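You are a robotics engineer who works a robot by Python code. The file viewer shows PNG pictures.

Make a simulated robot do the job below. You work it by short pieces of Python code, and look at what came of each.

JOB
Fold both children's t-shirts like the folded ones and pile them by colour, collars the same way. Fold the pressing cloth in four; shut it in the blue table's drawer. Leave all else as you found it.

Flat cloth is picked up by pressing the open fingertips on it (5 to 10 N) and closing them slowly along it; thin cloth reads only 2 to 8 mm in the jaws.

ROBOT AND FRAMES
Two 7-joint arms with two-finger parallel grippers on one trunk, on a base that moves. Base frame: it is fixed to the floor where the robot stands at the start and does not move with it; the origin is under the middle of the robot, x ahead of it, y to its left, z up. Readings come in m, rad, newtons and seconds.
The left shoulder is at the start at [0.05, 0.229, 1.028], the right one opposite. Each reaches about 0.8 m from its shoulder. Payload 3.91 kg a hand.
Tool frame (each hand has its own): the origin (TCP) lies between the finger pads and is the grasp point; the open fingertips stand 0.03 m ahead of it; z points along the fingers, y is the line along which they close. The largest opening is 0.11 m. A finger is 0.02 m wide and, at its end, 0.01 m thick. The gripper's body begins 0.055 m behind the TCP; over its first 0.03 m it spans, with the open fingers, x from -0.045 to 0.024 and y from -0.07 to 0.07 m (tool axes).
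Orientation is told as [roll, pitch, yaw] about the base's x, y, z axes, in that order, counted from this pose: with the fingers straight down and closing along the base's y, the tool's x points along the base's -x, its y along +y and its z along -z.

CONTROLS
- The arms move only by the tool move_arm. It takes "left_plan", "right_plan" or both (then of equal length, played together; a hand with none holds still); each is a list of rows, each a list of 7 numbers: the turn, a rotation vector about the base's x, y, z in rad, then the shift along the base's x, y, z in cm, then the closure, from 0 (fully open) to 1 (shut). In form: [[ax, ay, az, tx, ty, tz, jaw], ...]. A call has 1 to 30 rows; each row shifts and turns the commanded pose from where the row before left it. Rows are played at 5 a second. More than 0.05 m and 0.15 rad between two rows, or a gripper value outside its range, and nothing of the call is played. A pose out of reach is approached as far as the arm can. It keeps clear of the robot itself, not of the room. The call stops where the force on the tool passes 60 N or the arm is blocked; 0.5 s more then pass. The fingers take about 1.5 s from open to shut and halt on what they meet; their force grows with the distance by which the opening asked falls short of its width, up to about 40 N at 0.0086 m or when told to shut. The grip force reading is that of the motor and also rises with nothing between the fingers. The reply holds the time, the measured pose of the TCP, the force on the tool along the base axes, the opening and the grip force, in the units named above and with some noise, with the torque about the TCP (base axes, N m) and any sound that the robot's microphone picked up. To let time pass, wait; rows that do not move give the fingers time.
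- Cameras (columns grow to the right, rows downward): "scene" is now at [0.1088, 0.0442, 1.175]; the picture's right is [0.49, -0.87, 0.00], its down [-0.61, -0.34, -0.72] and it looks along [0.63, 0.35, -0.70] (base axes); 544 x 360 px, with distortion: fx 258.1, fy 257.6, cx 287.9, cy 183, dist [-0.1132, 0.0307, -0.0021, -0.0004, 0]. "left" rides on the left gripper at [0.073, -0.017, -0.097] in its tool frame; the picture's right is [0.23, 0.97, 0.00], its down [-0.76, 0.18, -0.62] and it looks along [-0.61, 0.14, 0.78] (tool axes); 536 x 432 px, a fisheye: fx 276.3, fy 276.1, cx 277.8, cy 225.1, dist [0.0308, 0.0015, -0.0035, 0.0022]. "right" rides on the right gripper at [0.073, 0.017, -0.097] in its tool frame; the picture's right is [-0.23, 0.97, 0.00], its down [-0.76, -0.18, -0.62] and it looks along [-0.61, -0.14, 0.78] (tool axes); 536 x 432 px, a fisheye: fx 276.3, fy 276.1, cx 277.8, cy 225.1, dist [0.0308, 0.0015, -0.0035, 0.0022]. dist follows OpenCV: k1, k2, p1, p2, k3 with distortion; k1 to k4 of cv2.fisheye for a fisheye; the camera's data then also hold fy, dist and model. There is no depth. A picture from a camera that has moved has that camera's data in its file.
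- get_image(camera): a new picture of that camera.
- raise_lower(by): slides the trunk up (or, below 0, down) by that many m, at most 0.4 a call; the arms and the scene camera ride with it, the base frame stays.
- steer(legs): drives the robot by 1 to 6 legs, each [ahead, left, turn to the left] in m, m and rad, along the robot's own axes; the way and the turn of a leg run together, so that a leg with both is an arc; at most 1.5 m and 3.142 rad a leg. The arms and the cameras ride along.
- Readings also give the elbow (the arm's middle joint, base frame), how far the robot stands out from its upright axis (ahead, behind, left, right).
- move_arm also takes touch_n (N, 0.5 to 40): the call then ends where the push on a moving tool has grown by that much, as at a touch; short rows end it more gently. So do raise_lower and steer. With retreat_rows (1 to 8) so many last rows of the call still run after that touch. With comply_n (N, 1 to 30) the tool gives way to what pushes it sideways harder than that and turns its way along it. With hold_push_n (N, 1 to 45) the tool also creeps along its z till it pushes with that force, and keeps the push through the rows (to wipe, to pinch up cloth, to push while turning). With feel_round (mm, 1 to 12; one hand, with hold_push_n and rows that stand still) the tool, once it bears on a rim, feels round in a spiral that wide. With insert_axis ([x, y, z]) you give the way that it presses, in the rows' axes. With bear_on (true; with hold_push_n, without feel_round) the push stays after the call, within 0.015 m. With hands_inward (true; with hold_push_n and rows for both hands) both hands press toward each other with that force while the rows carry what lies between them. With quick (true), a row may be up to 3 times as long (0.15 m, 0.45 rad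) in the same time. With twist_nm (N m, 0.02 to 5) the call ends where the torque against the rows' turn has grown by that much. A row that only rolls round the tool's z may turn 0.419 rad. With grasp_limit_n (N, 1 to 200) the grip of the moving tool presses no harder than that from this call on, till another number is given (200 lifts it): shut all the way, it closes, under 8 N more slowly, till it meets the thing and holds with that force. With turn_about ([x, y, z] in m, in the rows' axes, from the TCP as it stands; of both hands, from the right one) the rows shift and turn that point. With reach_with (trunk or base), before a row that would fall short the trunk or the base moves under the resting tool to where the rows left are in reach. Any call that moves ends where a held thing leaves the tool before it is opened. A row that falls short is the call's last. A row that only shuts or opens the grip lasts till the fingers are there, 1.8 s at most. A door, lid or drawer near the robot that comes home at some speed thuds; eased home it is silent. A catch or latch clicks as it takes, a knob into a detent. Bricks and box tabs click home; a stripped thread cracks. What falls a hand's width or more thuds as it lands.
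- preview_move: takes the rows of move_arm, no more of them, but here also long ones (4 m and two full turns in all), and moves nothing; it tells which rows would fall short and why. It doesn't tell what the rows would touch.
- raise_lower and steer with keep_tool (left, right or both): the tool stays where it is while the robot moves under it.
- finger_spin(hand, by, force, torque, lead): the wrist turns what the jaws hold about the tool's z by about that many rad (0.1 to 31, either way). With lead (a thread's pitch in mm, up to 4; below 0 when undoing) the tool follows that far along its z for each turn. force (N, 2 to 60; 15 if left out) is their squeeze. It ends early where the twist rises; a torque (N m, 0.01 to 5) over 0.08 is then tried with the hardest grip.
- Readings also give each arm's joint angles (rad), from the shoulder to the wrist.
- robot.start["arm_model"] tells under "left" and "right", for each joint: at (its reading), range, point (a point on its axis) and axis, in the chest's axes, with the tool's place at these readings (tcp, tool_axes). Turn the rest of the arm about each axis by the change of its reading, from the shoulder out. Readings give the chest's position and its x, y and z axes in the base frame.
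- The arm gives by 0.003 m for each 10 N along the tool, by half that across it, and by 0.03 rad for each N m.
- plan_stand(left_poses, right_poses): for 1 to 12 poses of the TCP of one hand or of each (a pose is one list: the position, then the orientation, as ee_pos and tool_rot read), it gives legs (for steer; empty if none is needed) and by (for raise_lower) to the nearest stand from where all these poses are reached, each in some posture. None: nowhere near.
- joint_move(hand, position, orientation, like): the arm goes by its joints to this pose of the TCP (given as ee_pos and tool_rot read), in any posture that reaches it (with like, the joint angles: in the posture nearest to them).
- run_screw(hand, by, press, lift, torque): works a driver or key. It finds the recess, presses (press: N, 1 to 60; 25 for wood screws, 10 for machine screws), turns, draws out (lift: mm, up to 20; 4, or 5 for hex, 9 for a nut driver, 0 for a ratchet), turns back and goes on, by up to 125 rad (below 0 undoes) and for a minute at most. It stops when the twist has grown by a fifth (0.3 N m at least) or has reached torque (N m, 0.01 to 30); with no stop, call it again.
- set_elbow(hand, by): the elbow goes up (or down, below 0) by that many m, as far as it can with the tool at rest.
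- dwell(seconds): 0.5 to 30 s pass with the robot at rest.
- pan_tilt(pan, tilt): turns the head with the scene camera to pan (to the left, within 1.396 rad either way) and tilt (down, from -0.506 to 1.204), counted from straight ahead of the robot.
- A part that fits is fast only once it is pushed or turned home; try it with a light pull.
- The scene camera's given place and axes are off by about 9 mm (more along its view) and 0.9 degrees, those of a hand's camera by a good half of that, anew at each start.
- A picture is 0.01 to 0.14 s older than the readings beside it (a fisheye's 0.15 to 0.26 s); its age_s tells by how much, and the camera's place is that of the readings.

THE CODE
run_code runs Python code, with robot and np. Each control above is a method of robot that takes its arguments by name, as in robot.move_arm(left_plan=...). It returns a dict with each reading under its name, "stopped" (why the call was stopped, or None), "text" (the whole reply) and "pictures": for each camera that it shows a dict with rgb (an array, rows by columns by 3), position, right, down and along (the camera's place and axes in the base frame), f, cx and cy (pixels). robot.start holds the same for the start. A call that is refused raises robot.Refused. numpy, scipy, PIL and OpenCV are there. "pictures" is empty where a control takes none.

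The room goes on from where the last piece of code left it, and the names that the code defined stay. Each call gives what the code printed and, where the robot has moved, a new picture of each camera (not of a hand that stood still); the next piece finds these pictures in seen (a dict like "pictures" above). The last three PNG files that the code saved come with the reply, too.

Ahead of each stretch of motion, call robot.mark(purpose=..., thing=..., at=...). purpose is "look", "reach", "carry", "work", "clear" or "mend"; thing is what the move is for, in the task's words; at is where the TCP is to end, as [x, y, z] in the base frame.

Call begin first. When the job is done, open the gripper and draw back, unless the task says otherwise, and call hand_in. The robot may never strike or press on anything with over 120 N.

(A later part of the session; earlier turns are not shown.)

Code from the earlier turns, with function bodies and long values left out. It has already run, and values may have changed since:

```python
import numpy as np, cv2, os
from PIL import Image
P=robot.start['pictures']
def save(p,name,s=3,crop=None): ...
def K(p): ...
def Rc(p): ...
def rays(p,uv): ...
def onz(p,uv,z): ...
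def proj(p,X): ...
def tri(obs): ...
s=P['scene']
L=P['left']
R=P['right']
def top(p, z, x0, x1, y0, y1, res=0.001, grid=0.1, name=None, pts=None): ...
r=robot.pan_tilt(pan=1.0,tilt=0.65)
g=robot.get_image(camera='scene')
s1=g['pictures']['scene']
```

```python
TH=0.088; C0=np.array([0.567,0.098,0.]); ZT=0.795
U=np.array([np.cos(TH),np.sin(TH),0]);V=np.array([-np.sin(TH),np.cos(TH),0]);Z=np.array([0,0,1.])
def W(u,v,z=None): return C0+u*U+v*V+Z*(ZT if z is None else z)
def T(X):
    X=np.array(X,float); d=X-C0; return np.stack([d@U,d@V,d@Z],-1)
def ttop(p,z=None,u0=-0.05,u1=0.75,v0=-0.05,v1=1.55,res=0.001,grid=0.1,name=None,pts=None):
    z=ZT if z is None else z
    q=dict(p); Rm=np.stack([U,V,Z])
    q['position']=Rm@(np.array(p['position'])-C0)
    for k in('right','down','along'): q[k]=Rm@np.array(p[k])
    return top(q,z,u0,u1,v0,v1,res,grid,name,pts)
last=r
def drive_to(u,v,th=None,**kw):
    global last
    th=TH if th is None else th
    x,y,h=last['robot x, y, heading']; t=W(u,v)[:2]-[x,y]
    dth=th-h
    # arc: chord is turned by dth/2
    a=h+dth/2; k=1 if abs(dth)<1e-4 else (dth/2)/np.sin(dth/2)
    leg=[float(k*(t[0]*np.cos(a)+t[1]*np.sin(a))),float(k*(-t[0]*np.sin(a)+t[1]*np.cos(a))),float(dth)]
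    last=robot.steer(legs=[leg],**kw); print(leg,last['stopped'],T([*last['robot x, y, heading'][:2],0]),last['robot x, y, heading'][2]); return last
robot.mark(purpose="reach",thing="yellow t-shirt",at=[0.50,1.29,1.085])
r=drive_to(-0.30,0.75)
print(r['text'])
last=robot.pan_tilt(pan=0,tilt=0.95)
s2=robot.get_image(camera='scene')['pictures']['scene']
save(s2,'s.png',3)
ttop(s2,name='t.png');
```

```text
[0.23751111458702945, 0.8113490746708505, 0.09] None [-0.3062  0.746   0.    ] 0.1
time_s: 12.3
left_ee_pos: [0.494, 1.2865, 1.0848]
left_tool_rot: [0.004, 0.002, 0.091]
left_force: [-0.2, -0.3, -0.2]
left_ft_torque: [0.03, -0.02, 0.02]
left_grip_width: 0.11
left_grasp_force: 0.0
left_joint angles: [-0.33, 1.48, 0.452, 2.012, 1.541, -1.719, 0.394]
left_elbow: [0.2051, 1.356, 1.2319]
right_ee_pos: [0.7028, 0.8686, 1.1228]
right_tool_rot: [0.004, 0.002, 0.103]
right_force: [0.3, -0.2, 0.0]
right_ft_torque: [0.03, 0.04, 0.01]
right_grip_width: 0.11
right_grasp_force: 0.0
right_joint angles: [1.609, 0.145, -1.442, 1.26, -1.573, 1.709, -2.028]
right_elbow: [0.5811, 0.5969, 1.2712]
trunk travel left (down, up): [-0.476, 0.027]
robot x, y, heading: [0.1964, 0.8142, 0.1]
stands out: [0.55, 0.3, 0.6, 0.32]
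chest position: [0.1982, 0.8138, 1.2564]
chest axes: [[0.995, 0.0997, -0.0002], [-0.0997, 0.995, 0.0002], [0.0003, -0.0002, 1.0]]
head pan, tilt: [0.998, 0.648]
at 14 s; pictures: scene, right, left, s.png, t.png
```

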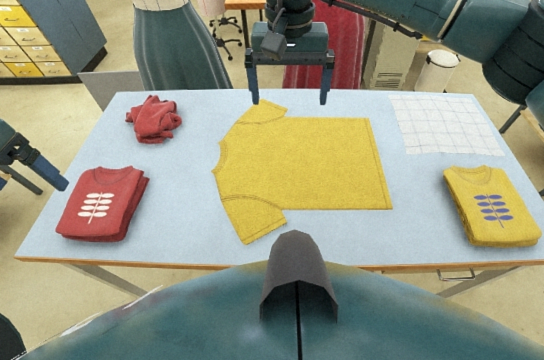

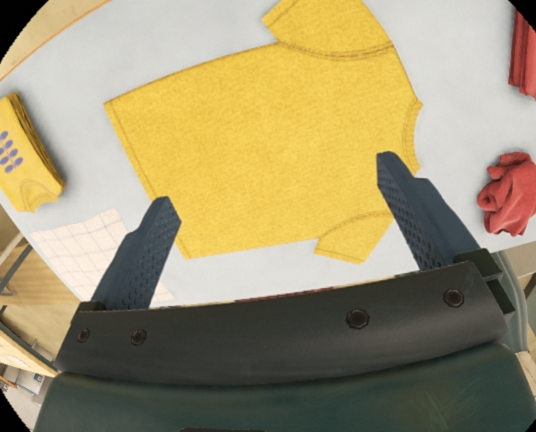

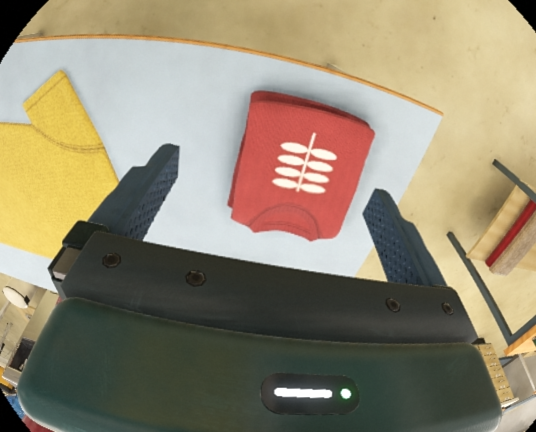

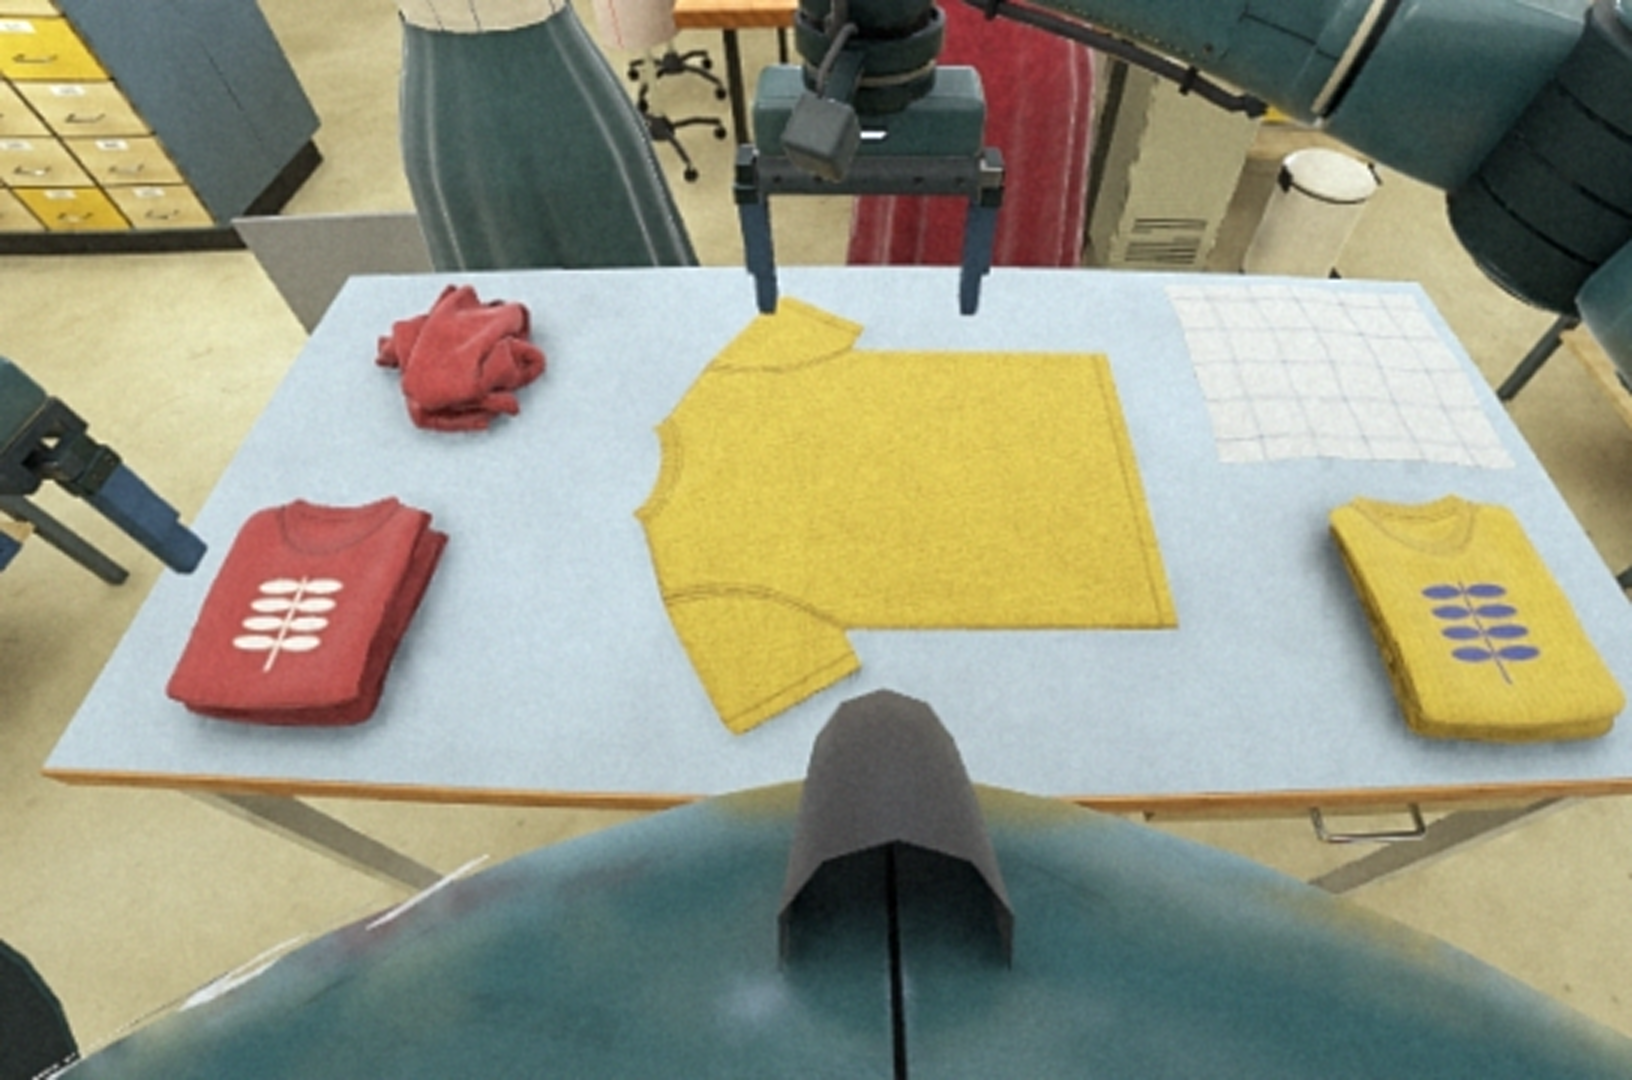

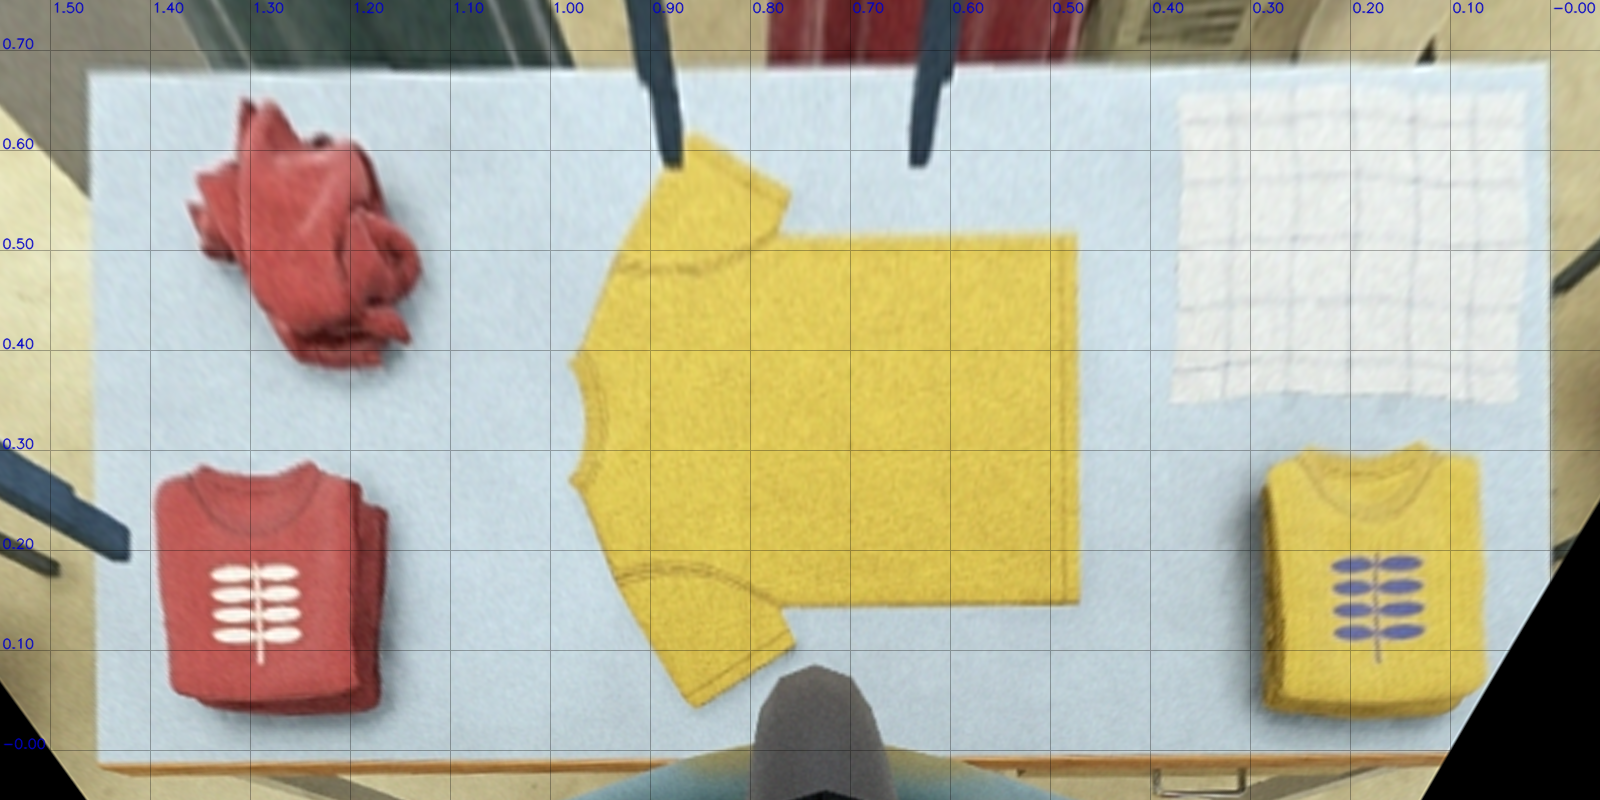

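```python
R2=robot.get_image(camera='right')['pictures']['right'];L2=robot.get_image(camera='left')['pictures']['left']
a=ttop(R2,v0=-0.05,v1=1.55);b=ttop(L2)
Image.fromarray(np.vstack([a,b])).save('t.png')
save(L2,'l.png',6,(200,70,400,260))
save(s2,'s.png',7,(40,85,200,260))
```

```text
at 14 s; pictures: t.png, l.png, s.png
```

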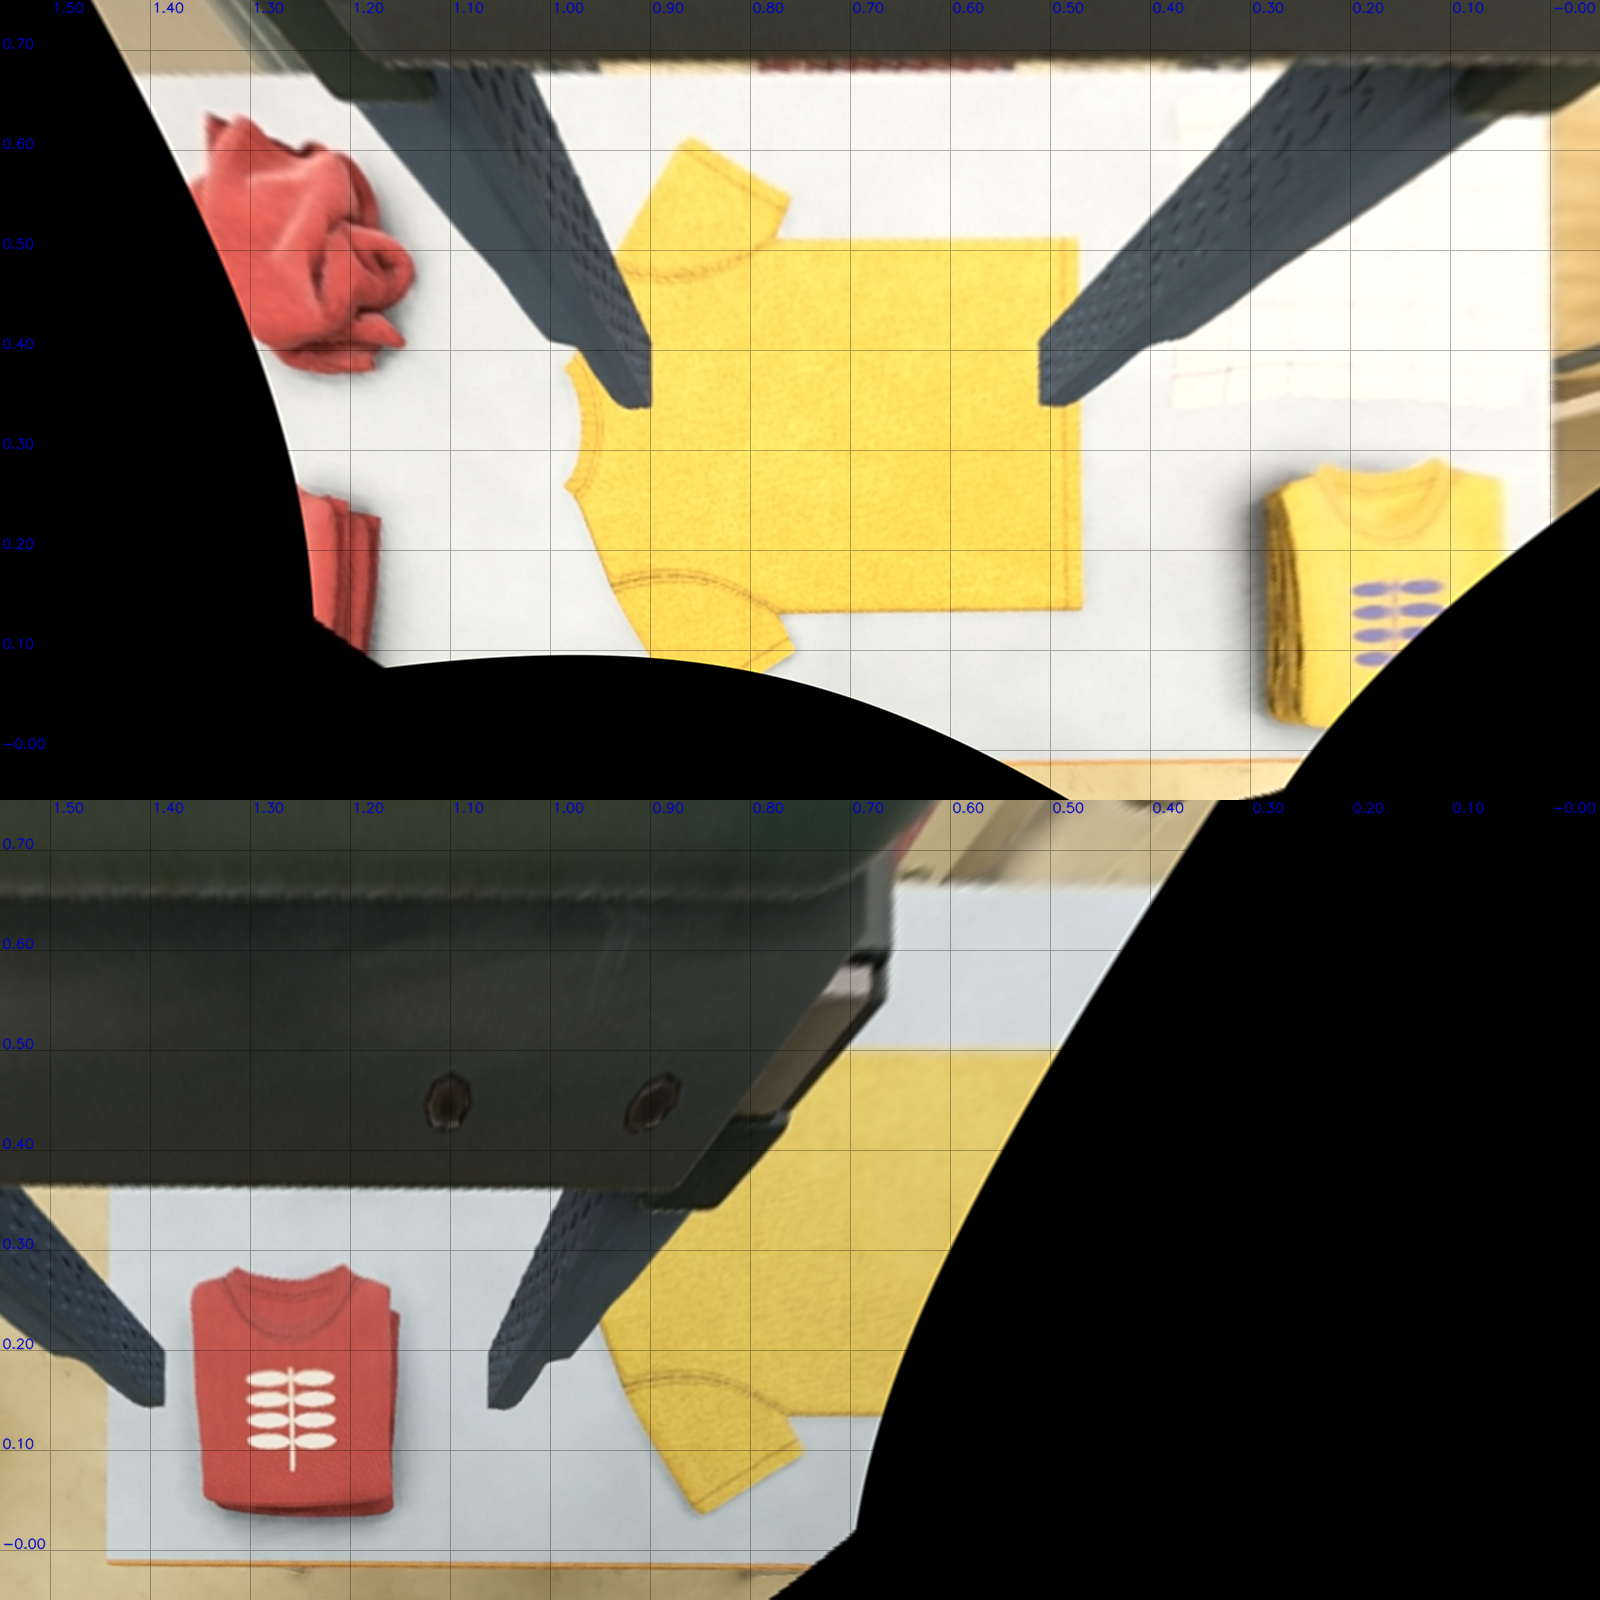

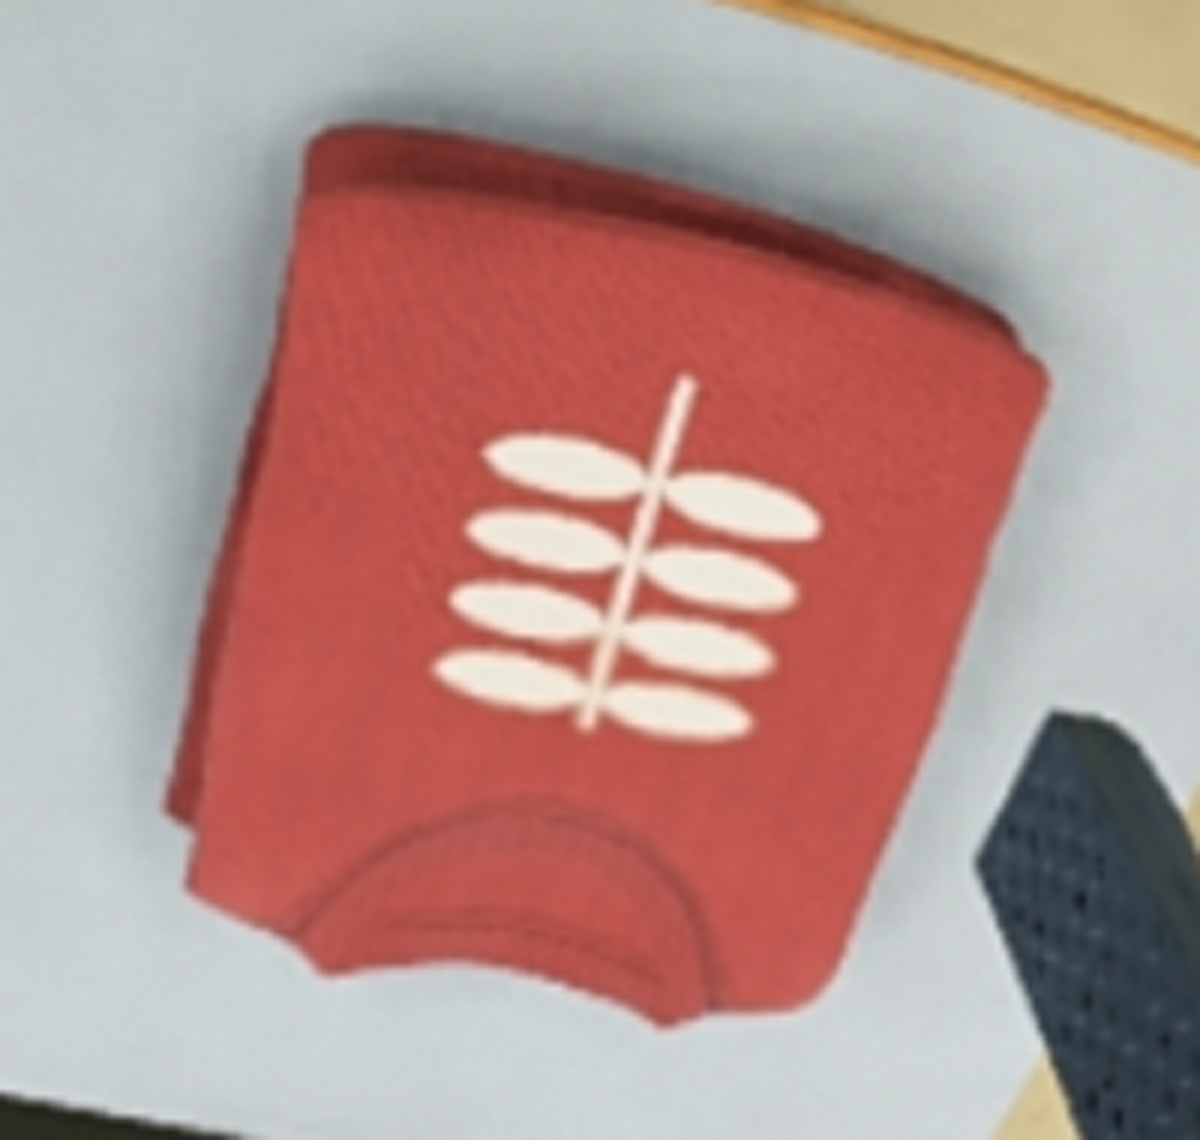

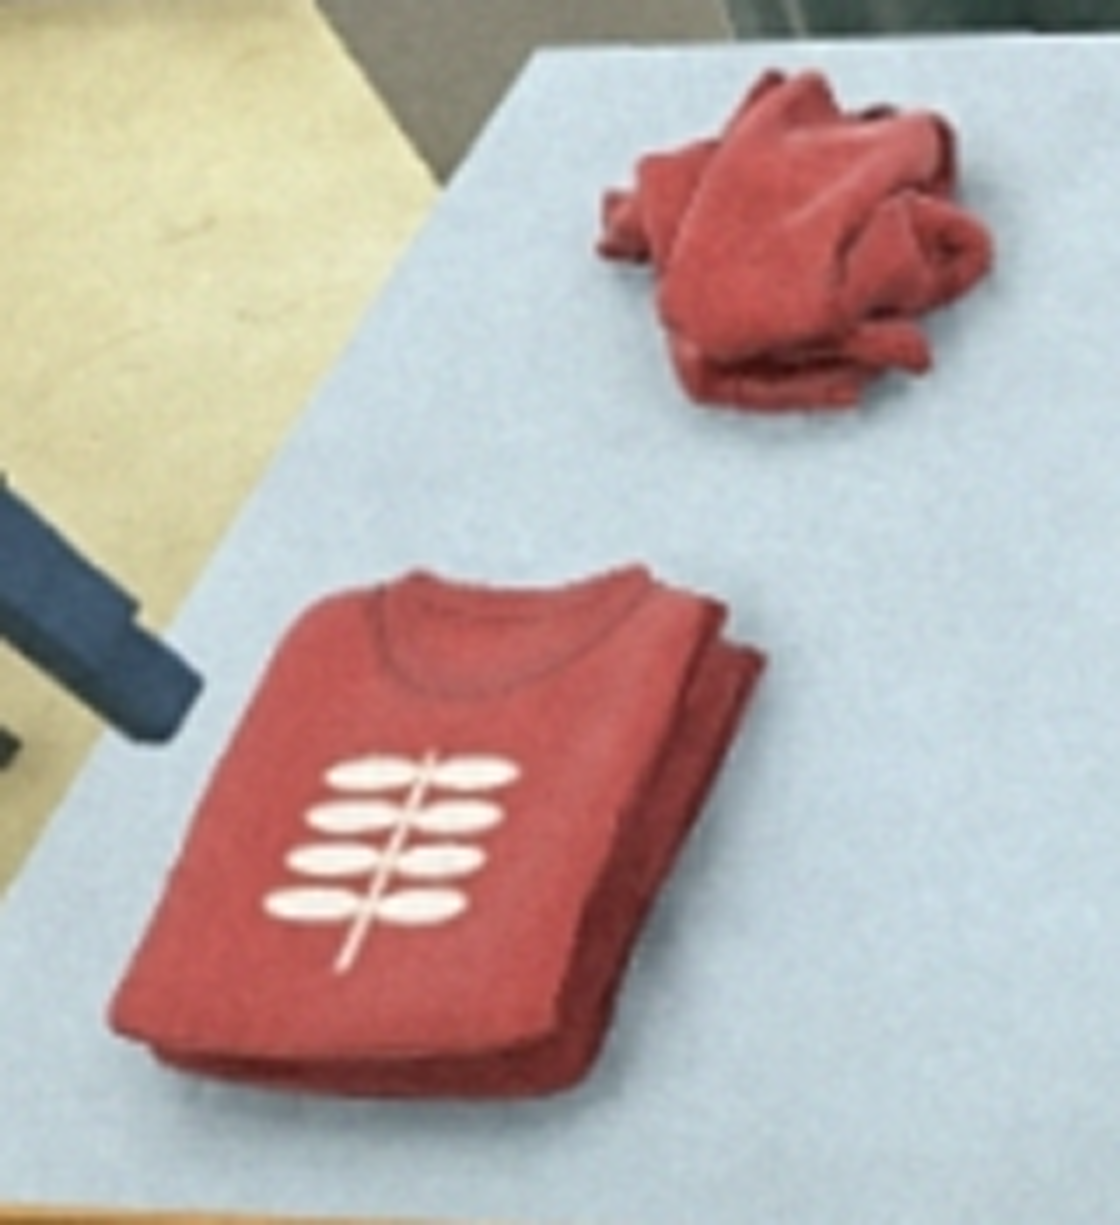

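```python
def tt(obs):
    X,e=tri(obs); return T(X),np.round(e,4)
f=lambda x0,y0,s,a,b:(x0+(a+0.5)/s-0.5,y0+(b+0.5)/s-0.5)
for a,b in [((342,968),(686,378)),((430,752),(588,726)),((640,567),(328,972)),((417,572),(668,1025)),((110,1015),(1050,380))]:
    print(tt([(s2,f(40,85,7,*a)),(L2,f(200,70,6,*b))]))
def back(p,u,v,z=None): return proj(p,W(u,v,z))[0]
# table-level points, from the top views
for (pa,a),(pb,b) in [((s2,(0.147,0.472)),(R2,(0.141,0.468))),((s2,(0.515,0.474)),(R2,(0.513,0.473))),((s2,(0.043,0.855)),(L2,(0.036,0.847))),((R2,(0.098,0.756)),(L2,(0.097,0.746))),((s2,(-0.012,1.453)),(L2,(-0.01,1.443)))]:
    print('flat',tt([(pa,back(pa,*a)),(pb,back(pb,*b))]))
for (pa,a),(pb,b) in [((s2,(0.195,0.173)),(R2,(0.17,0.155))),((s2,(0.307,0.13)),(R2,(0.289,0.114))),((s2,(0.302,0.245)),(R2,(0.285,0.229)))]:
    print('ypile',tt([(pa,back(pa,*a)),(pb,back(pb,*b))]))
save(R2,'r.png',8,(0,80,100,230)); save(s2,'s.png',8,(430,150,544,260)); save(s1,'s1.png',8,(360,185,470,285))
```

```text
(array([0.0655, 1.2476, 0.8407]), array([0.0001, 0.0001]))
(array([0.154 , 1.2495, 0.8453]), array([0.001, 0.001]))
(array([0.2513, 1.204 , 0.8367]), array([0.0017, 0.0017]))
(array([0.2436, 1.2981, 0.8426]), array([0.0014, 0.0014]))
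(array([0.0417, 1.324 , 0.8454]), array([0.0002, 0.0002]))
flat (array([0.1405, 0.4771, 0.8069]), array([0.0005, 0.0005]))
flat (array([0.5081, 0.4768, 0.8007]), array([0.0001, 0.0001]))
flat (array([0.0367, 0.8537, 0.8042]), array([0.0025, 0.0025]))
flat (array([0.0964, 0.7555, 0.8026]), array([0.0023, 0.0023]))
flat (array([-0.0136,  1.4356,  0.808 ]), array([0.0029, 0.0029]))
ypile (array([0.1663, 0.2151, 0.8374]), array([0.0008, 0.0008]))
ypile (array([0.2761, 0.1679, 0.8306]), array([0.0007, 0.0007]))
ypile (array([0.2715, 0.2758, 0.8316]), array([0.0001, 0.0001]))
at 14 s; pictures: r.png, s.png, s1.png
```

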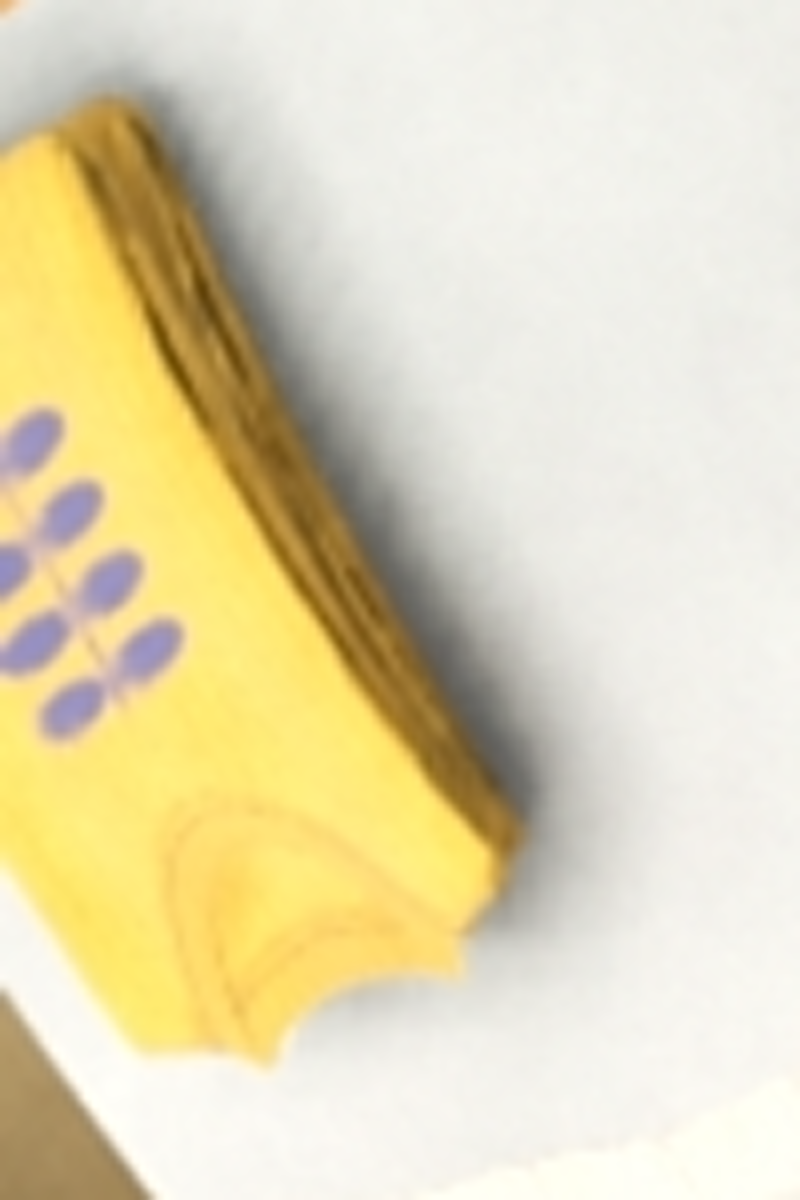

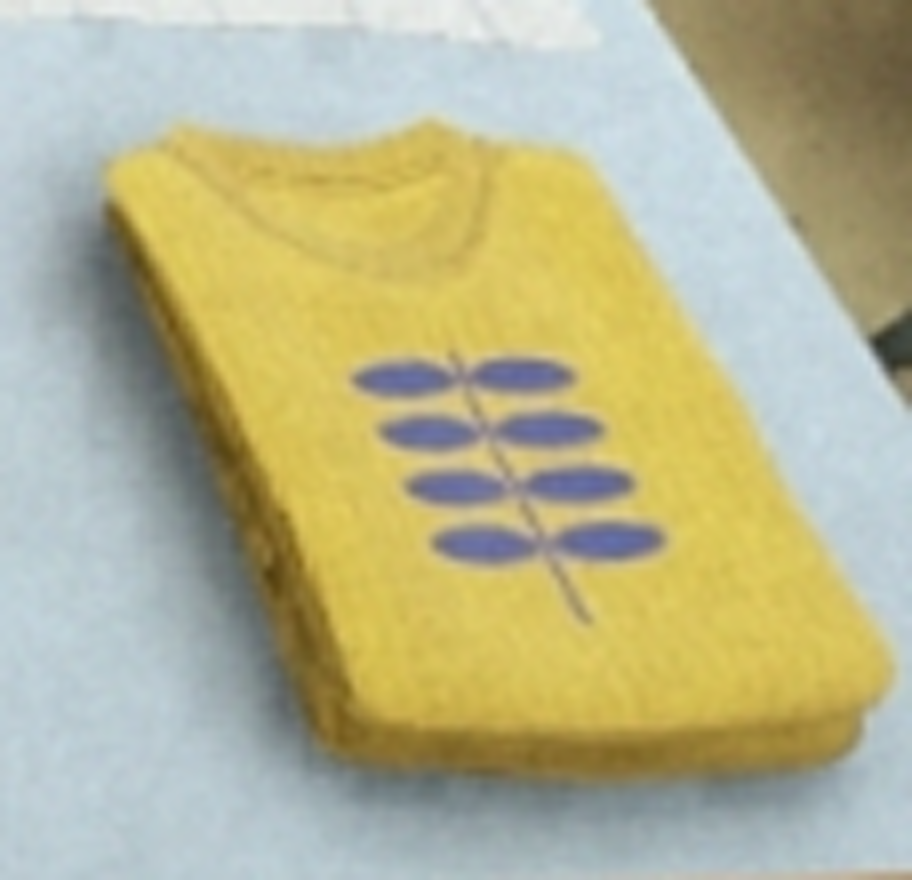

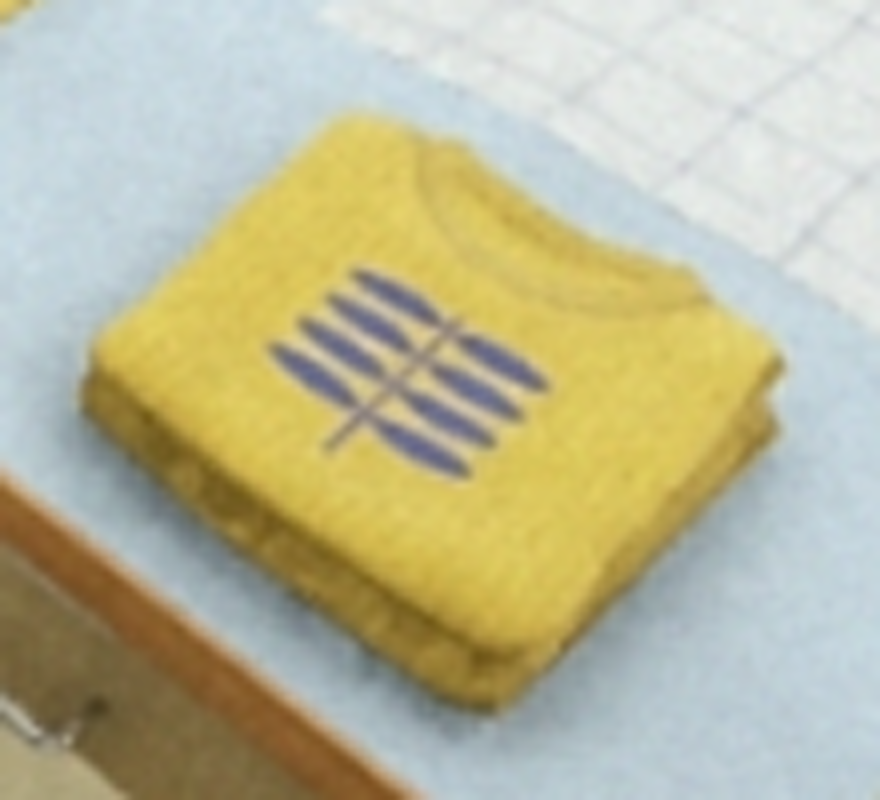

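```python
from scipy.spatial.transform import Rotation as Rot
ZT=0.80
R0=np.diag([-1.,1,-1])
def rpy2R(r): return Rot.from_euler('xyz',r).as_matrix()@R0
def R2rpy(Rm): return Rot.from_matrix(Rm@R0).as_euler('xyz')
x,y,h=last['robot x, y, heading']; A=np.array([np.cos(h),np.sin(h),0]);Lf=np.array([-np.sin(h),np.cos(h),0])
p=np.array(last['right_ee_pos'])
def rows_to(p,pts):
    out=[]
    for q in pts:
        out.append([0,0,0,*((q-p)*100),0]);p=q
    return out
pts=[np.array([x,y,z])+A*a+Lf*l for a,l,z in [(0.4,-0.05,0.85)]+[(a,-0.05,0.85) for a in np.arange(0.36,0.05,-0.02)]]
r=robot.preview_move(right_plan=rows_to(p,pts)); print(r)
```

```text
{'stopped': None, 'text': "right hand would fall short: row 10, 11, 12, 13, 14, 15, 16, 17 (row 10: the arm would meet the robot's body; short by 0.009 m and 0.0 rad; no clear posture reaches the last pose from here; it does with the base -0.2 m ahead and 0.0 to the left; with reach_with the robot looks for a place from which the rows are in reach)", 'right hand would fall short': "row 10, 11, 12, 13, 14, 15, 16, 17 (row 10: the arm would meet the robot's body; short by 0.009 m and 0.0 rad; no clear posture reaches the last pose from here; it does with the base -0.2 m ahead and 0.0 to the left; with reach_with the robot looks for a place from which the rows are in reach)", 'pictures': {}}
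at 14 s; pictures: scene
```

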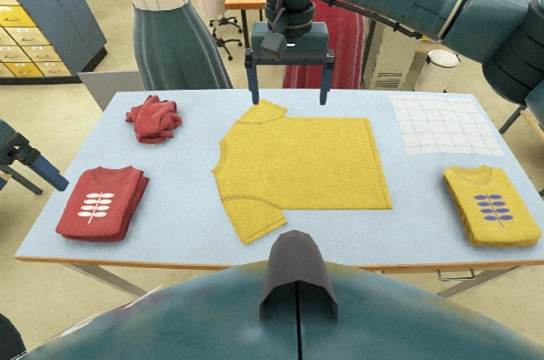

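```python
import re
p=np.array(last['right_ee_pos'])
for z in (0.62,0.68,0.75,0.85,0.95,1.02,1.1):
  for l in (-0.02,):
    aa=[0.36]+list(np.arange(0.32,0.05,-0.02))
    pts=[np.array([x,y,z])+A*a+Lf*l for a in aa]
    t=robot.preview_move(right_plan=rows_to(p,pts))['text']
    m=re.search(r'\(row (\d+): (.*?); short by ([\d.]+)',t)
    print(z,l,(round(aa[int(m.group(1))-1]+float(m.group(3)),3),m.group(2)) if m else t)
```

```text
0.62 -0.02 (np.float64(0.266), "the arm would meet the robot's body")
0.68 -0.02 (np.float64(0.256), "the arm would meet the robot's body")
0.75 -0.02 (np.float64(0.209), "the arm would meet the robot's body")
0.85 -0.02 (np.float64(0.209), "the arm would meet the robot's body")
0.95 -0.02 (np.float64(0.209), "the arm would meet the robot's body")
1.02 -0.02 (np.float64(0.231), "the arm would meet the robot's body")
1.1 -0.02 (np.float64(0.243), "the arm would meet the robot's body")
at 14 s; pictures: scene
```

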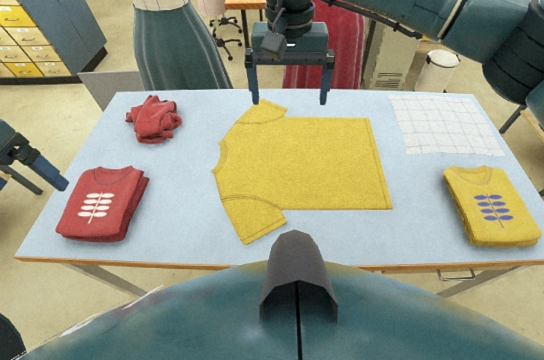

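```python
from scipy.interpolate import PchipInterpolator
from scipy.spatial.transform import Slerp, RotationSpline
RT=np.stack([U,V,Z],1)
def ori(yaw=0,lean_u=0,lean_v=0):
    """yaw (deg) about z in the table frame; then lean: fingers point towards +u / +v by that many degrees"""
    Rm=Rot.from_euler('z',yaw,degrees=True).as_matrix()@R0
    rv=np.radians(np.array([lean_v,-lean_u,0.]))
    return RT@Rot.from_rotvec(rv).as_matrix()@Rm
def tip(u,v,h,Rm):
    """TCP so that the fingertips' middle is at table point u,v, h above the table"""
    return W(u,v,ZT+h)-Rm[:,2]*0.03
def wp(u,v,h,Rm,w): return (tip(u,v,h,Rm),Rm,w)
jaw={'left':0.0,'right':0.0}
def cur(hand): return np.array(last[hand+'_ee_pos']),rpy2R(last[hand+'_tool_rot'])
def tipT(hand):
    p,Rm=cur(hand); q=T(p+Rm[:,2]*0.03); q[2]-=ZT; return q
def cl(w): return float(np.clip(1-w/0.11,0,1))
def build(plans,step=0.04,rstep=0.13,ease=True,n=None):
    """plans: hand -> list of (pos,R,opening); the same number of waypoints a hand"""
    data={}
    m=len(next(iter(plans.values())))
    seg=np.zeros(m)
    for h_,wps in plans.items():
        p,Rm=cur(h_); ps=np.array([p]+[w[0] for w in wps]); Rs=Rot.from_matrix(np.array([Rm]+[w[1] for w in wps]))
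        js=[jaw[h_]]
        for w in wps: js.append(js[-1] if w[2] is None else cl(w[2]))
        d=np.linalg.norm(np.diff(ps,axis=0),axis=1)/step; a=(Rs[1:]*Rs[:-1].inv()).magnitude()/rstep
        seg=np.maximum(seg,np.maximum(np.maximum(d,a),np.abs(np.diff(js))/0.13))
        data[h_]=(ps,Rs,np.array(js))
    seg=np.maximum(seg,0.05); t=np.r_[0,np.cumsum(seg)]
    N=n or max(1,int(np.ceil(t[-1]+(1 if ease else 0))))
    while True:
        wgt=np.ones(N)
        if ease and N>=3: wgt[0]=wgt[-1]=0.5
        s=np.r_[0,np.cumsum(wgt)]; s=np.clip(s/s[-1]*t[-1],0,t[-1])
        out={};ok=True
        for h_,(ps,Rs,js) in data.items():
            P_=PchipInterpolator(t,ps)(s) if m>1 else ps[0]+(ps[1]-ps[0])*(s/t[-1])[:,None]
            Q=Slerp(t,Rs)(s); J=np.interp(s,t,js)
            dp=np.diff(P_,axis=0); dr=(Q[1:]*Q[:-1].inv()).as_rotvec()
            if np.linalg.norm(dp,axis=1).max()>0.0495 or np.linalg.norm(dr,axis=1).max()>0.149: ok=False
            out[h_+'_plan']=[[*map(float,dr[i]),*map(float,dp[i]*100),float(np.clip(J[i+1],0,1))] for i in range(N)]
        if ok: return out
        N+=1
def status(r=None):
    r=r or last
    print('t',r['time_s'],'stopped:',r['stopped'],'base',T([*r['robot x, y, heading'][:2],0])[:2],round(np.degrees(r['robot x, y, heading'][2]-TH),1),'chest z',r['chest position'][2])
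    for h_ in('left','right'):
        print(' ',h_,'tip',tipT(h_),'w',r[h_+'_grip_width'],'gf',r[h_+'_grasp_force'],'F',r[h_+'_force'],'q',r[h_+'_joint angles'])
    known=set(robot.start.keys())
    for k,v in r.items():
        if k not in known: print('  *',k,v)
def play(rows,**kw):
    global last
    N=len(next(iter(rows.values())))
    for i in range(0,N,30):
        part={k:v[i:i+30] for k,v in rows.items()}
        last=robot.move_arm(**part,**kw)
        for k,v in part.items(): jaw[k[:-5]]=v[-1][6]
        if last['stopped']: break
    return last
def prev(rows):
    N=len(next(iter(rows.values())))
    if N>30:
        k=int(np.ceil(N/30)); new={}
        for key,v in rows.items():
            new[key]=[]
            for i in range(0,N,k):
                Rr=Rot.identity()
                for r_ in v[i:i+k]: Rr=Rot.from_rotvec(r_[:3])*Rr
                new[key].append([*map(float,Rr.as_rotvec()),*map(float,np.sum([r_[3:6] for r_ in v[i:i+k]],0)),v[i:i+k][-1][6]])
        rows=new
    return robot.preview_move(**rows)['text']
def go(left=None,right=None,step=0.04,rstep=0.13,ease=True,n=None,check=True,dry=False,quiet=False,**kw):
    plans={k:v for k,v in(('left',left),('right',right)) if v is not None}
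    rows=build(plans,step,rstep,ease,n)
    if check or dry:
        t=prev(rows)
        if dry: print(len(next(iter(rows.values()))),t); return t
        if 'fall short' in t and 'no row' not in t.lower():
            print('PREVIEW',t); raise RuntimeError('would fall short')
    r=play(rows,**kw)
    if not quiet: status()
    return r
def mark(purpose,thing,at): robot.mark(purpose=purpose,thing=thing,at=[float(x) for x in at])
def pic(c): return robot.get_image(camera=c)['pictures'][c]
OL=ori(-90);OR=ori(90)
go(left=[wp(0.075,0.85,0.06,OL,0.04)],right=[wp(0.1685,0.493,0.06,OR,0.04)],dry=True)
go(left=[wp(0.075,0.85,0.06,OL,0.04),wp(0.075,0.85,0.0,OL,0.04),wp(-0.085,0.85,0.04,OL,0.04),wp(0.07,0.85,0.12,OL,0.04)],right=[wp(0.1685,0.493,0.06,OR,0.04),wp(0.1685,0.493,0.0,OR,0.04),wp(0.01,0.493,0.02,OR,0.04),wp(0.07,0.493,0.04,OR,0.04)],dry=True)
status()
```

```text
14 left hand would fall short: row 11, 12, 13, 14 (row 11: joint 1, 2 at its end (1 is at the shoulder); short by 0.03 m and 0.122 rad; another posture of the arm reaches the last pose; with reach_with the robot looks for a place from which the rows are in reach)
right hand would fall short: row 9, 10, 11, 12, 13, 14 (row 9: joint 7 at its end (1 is at the shoulder); short by 0.027 m and 0.122 rad; another posture of the arm reaches the last pose; with reach_with the robot looks for a place from which the rows are in reach)
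30 left hand would fall short: row 11, 12, 13, 14, 15, 16, 17, 18, 23, 24 (row 11: joint 1, 2 at its end (1 is at the shoulder); short by 0.008 m and 0.035 rad; another posture of the arm reaches the last pose; with reach_with the robot looks for a place from which the rows are in reach)
right hand would fall short: row 10, 11, 12, 13, 14, 15, 16, 17 (row 10: joint 7 at its end (1 is at the shoulder); short by 0.024 m and 0.105 rad; another posture of the arm reaches the last pose; with reach_with the robot looks for a place from which the rows are in reach)
t 14.0 stopped: None base [-0.3061  0.7461] 0.7 chest z 1.2564
  left tip [0.0315 1.1908 0.2548] w 0.11 gf 0.0 F [-0.3, -0.2, -0.2] q [-0.33, 1.48, 0.452, 2.012, 1.541, -1.719, 0.394]
  right tip [0.2028 0.7561 0.2929] w 0.11 gf 0.0 F [0.2, -0.1, 0.1] q [1.609, 0.145, -1.442, 1.26, -1.573, 1.709, -2.028]
at 14 s; pictures: scene
```

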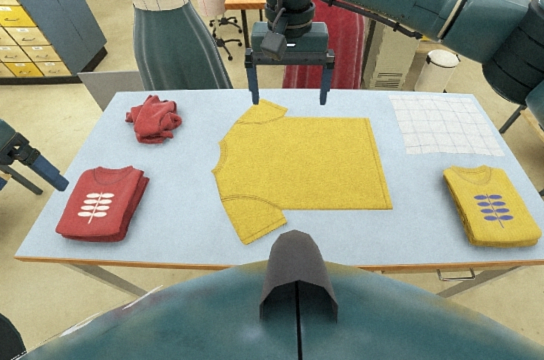

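```python
AM=robot.start['arm_model']
from scipy.optimize import least_squares
def rodr(a,t):
    Kx=np.array([[0,-a[2],a[1]],[a[2],0,-a[0]],[-a[1],a[0],0]]); return np.eye(3)+np.sin(t)*Kx+(1-np.cos(t))*Kx@Kx
AX={h_:[np.array(a)/np.linalg.norm(a) for a in AM[h_]['axis']] for h_ in AM}
def fk(h_,q,jac=False):
    m=AM[h_]; Rm=np.eye(3); t=np.zeros(3); pts=[];axs=[]
    for i in range(7):
        p0=np.array(m['point'][i]); pts.append(Rm@p0+t); axs.append(Rm@AX[h_][i])
        Ri=rodr(AX[h_][i],q[i]-m['at'][i]); t=t+Rm@(p0-Ri@p0); Rm=Rm@Ri
    p=Rm@np.array(m['tcp'])+t; Rt=Rm@np.array(m['tool_axes']).T
    if jac:
        J=np.array([np.r_[np.cross(a,p-o),a] for a,o in zip(axs,pts)]).T
        return p,Rt,pts,J
    return p,Rt,pts
def chest(st=None):
    if st is None: return np.array(last['chest position']),np.array(last['chest axes']).T
    u,v,hd,z=st; return W(u,v,z),Rot.from_euler('z',TH+np.radians(hd)).as_matrix()
RNG={h_:np.array(AM[h_]['range']) for h_ in AM}
def ik(h_,p,Rm,q0,st=None,it=60,center=0.0):
    c,Rc_=chest(st); p=Rc_.T@(p-c); Rm=Rc_.T@Rm; q=np.array(q0,float); lo,hi=RNG[h_].T
    for k in range(it):
        pp,RR,pts,J=fk(h_,q,True)
        e=np.r_[p-pp,0.3*Rot.from_matrix(Rm@RR.T).as_rotvec()]; J[3:]*=0.3
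        if np.linalg.norm(e)<2e-4 and k>(15 if center else 0): break
        Ji=J.T@np.linalg.inv(J@J.T+1e-4*np.eye(6)); dq=Ji@e
        if center and k<it-10:
            x=(q-(lo+hi)/2)/((hi-lo)/2); dq+=(np.eye(7)-Ji@J)@(-center*x**5)
        dq*=min(1,0.4/np.abs(dq).max()); q=np.clip(q+dq,lo+0.02,hi-0.02)
    return q,np.linalg.norm(e),pts[3]
def sols(h_,p,Rm,st=None,n=40):
    rng=np.random.default_rng(0); lo,hi=RNG[h_].T; out=[]
    for i in range(n):
        q,e,el=ik(h_,p,Rm,rng.uniform(lo,hi),st,center=0.3)
        if e<1e-3 and not any(np.abs(q-o[0]).max()<0.5 for o in out): out.append((q,el))
    for q,el in out: print('   ',np.round(q,2),'elbow',np.round(el,2),'margin %.2f'%np.minimum(q-lo,hi-q).min())
    return out
for h_ in('left','right'):
    c,Rc_=chest(); p_,Rt,_=fk(h_,last[h_+'_joint angles']); print(c+Rc_@p_,last[h_+'_ee_pos'])
for yaw in(-90,90,0):
    print('left',yaw);sols('left',*wp(0.075,0.85,0.0,ori(yaw),0)[:2])
    print('right',yaw);sols('right',*wp(0.1685,0.493,0.0,ori(yaw),0)[:2])
```

```text
[0.4936 1.2868 1.0852] [0.4938, 1.2868, 1.0848]
[0.7021 0.8693 1.1223] [0.7026, 0.8689, 1.1229]
left -90
    [ 0.33  0.28 -0.74  1.73  0.44 -1.78 -0.81] elbow [ 0.16  0.3  -0.28] margin 0.23
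    [ 0.57  0.45 -1.08  1.73 -2.43  1.62  2.58] elbow [ 0.21  0.35 -0.24] margin 0.39
    [ 1.22  0.5  -1.92  1.73  1.15 -1.14 -0.2 ] elbow [ 0.31  0.36 -0.1 ] margin 0.65
right -90
    [ 0.75  0.72 -1.09  1.45 -2.14  1.39 -0.92] elbow [ 0.22 -0.42 -0.17] margin 0.61
    [ 1.28  0.75 -1.91  1.45 -1.75  1.02 -0.76] elbow [ 0.28 -0.43 -0.08] margin 0.66
    [ 1.14  0.77 -1.7   1.45  1.29 -1.12  2.35] elbow [ 0.26 -0.43 -0.1 ] margin 0.65
    [ 0.4  -0.21  0.35  1.45 -0.33 -1.76  1.26] elbow [ 0.18 -0.17 -0.27] margin 0.19
left 90
    [ 0.85  0.53 -1.44  1.73 -2.22  1.43 -0.38] elbow [ 0.26  0.37 -0.18] margin 0.58
    [ 1.28  0.47 -2.    1.73 -1.95  1.08 -0.18] elbow [ 0.32  0.35 -0.09] margin 0.57
    [ 0.78  0.52 -1.35  1.73  0.87 -1.47  2.72] elbow [ 0.25  0.37 -0.19] margin 0.28
    [ 0.09 -0.15 -0.28  1.73 -0.12 -1.86  1.82] elbow [ 0.1   0.18 -0.3 ] margin 0.15
right 90
    [ 0.56  0.6  -0.76  1.45  0.8  -1.54 -1.04] elbow [ 0.2  -0.39 -0.21] margin 0.46
    [ 1.24  0.75 -1.85  1.45 -1.78  1.05  2.37] elbow [ 0.27 -0.43 -0.08] margin 0.63
    [ 0.67  0.68 -0.95  1.45 -2.22  1.46  2.17] elbow [ 0.21 -0.41 -0.19] margin 0.55
    [ 1.23  0.76 -1.84  1.45  1.36 -1.05 -0.77] elbow [ 0.27 -0.43 -0.08] margin 0.73
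left 0
    [ 0.9   0.54 -1.51  1.73 -2.19  1.39 -1.92] elbow [ 0.27  0.37 -0.17] margin 0.62
    [ 0.11 -0.11 -0.31  1.73 -0.08 -1.86  0.29] elbow [ 0.1   0.19 -0.3 ] margin 0.14
    [ 0.79  0.52 -1.37  1.73  0.88 -1.47  1.16] elbow [ 0.25  0.37 -0.19] margin 0.54
    [ 1.3   0.47 -2.02  1.73 -1.94  1.07 -1.74] elbow [ 0.32  0.35 -0.09] margin 0.55
    [ 1.21  0.5  -1.91  1.73  1.14 -1.14  1.36] elbow [ 0.31  0.36 -0.1 ] margin 0.66
right 0
    [ 0.89  0.76 -1.32  1.45 -2.03  1.29 -2.43] elbow [ 0.24 -0.43 -0.15] margin 0.57
    [ 0.35  0.05  0.03  1.45  0.04 -1.8  -0.03] elbow [ 0.17 -0.25 -0.28] margin 0.21
    [ 0.72  0.7  -1.03  1.45  0.97 -1.42  0.63] elbow [ 0.22 -0.42 -0.18] margin 0.59
    [ 1.3   0.74 -1.95  1.45 -1.73  1.   -2.33] elbow [ 0.28 -0.42 -0.07] margin 0.62
    [ 1.22  0.76 -1.83  1.45  1.35 -1.06  0.8 ] elbow [ 0.27 -0.43 -0.09] margin 0.74
at 14 s; pictures: none, as the robot has not moved
```

```python
def jmove(h_,w_,like):
    global last
    q,e,el=ik(h_,w_[0],w_[1],like); print('ik',np.round(q,2),round(e,4))
    last=robot.joint_move(hand=h_,position=[float(x) for x in w_[0]],orientation=[float(x) for x in R2rpy(w_[1])],like=[float(x) for x in q]); status(); return last
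wR=wp(0.1685,0.493,0.09,OR,0.04); wL=wp(0.075,0.85,0.09,OL,0.04)
mark('reach','yellow t-shirt, near hem corner',wR[0])
jmove('right',wR,[1.2,0.8,-1.7,1.7,1.35,-1.2,-0.8])
mark('reach','yellow t-shirt, near sleeve',wL[0])
jmove('left',wL,[1.1,0.6,-1.6,1.95,1.1,-1.3,-0.3])
Lp=pic('left');Rp=pic('right')
a=ttop(Lp,ZT+0.003,-0.03,0.27,0.70,1.0,res=0.0004,grid=0.02);b=ttop(Rp,ZT+0.003,0.03,0.33,0.38,0.68,res=0.0004,grid=0.02)
Image.fromarray(np.hstack([a[:750,:750],b[:750,:750]])).save('t.png')
```

```text
ik [ 1.3   0.87 -1.66  1.64  1.37 -1.29 -0.75] 0.0001
t 18.5 stopped: None base [-0.3061  0.7461] 0.7 chest z 1.2563
  left tip [0.0315 1.1908 0.2548] w 0.11 gf 0.0 F [-0.2, -0.1, 0.1] q [-0.332, 1.48, 0.452, 2.011, 1.541, -1.719, 0.394]
  right tip [0.1684 0.4919 0.0896] w 0.11 gf 0.0 F [0.2, -0.2, 0.2] q [1.262, 0.871, -1.607, 1.639, 1.347, -1.316, -0.756]
ik [ 1.17  0.59 -1.59  1.91  1.17 -1.46 -0.24] 0.0
t 22.2 stopped: None base [-0.3061  0.7461] 0.7 chest z 1.2569
  left tip [0.075  0.85   0.0901] w 0.11 gf 0.0 F [-0.2, 0.1, 0.0] q [1.145, 0.588, -1.56, 1.909, 1.164, -1.484, -0.246]
  right tip [0.1685 0.4925 0.0895] w 0.11 gf 0.0 F [0.0, -0.3, 0.1] q [1.26, 0.869, -1.607, 1.639, 1.346, -1.314, -0.756]
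at 22 s; pictures: scene, right, left, t.png
```

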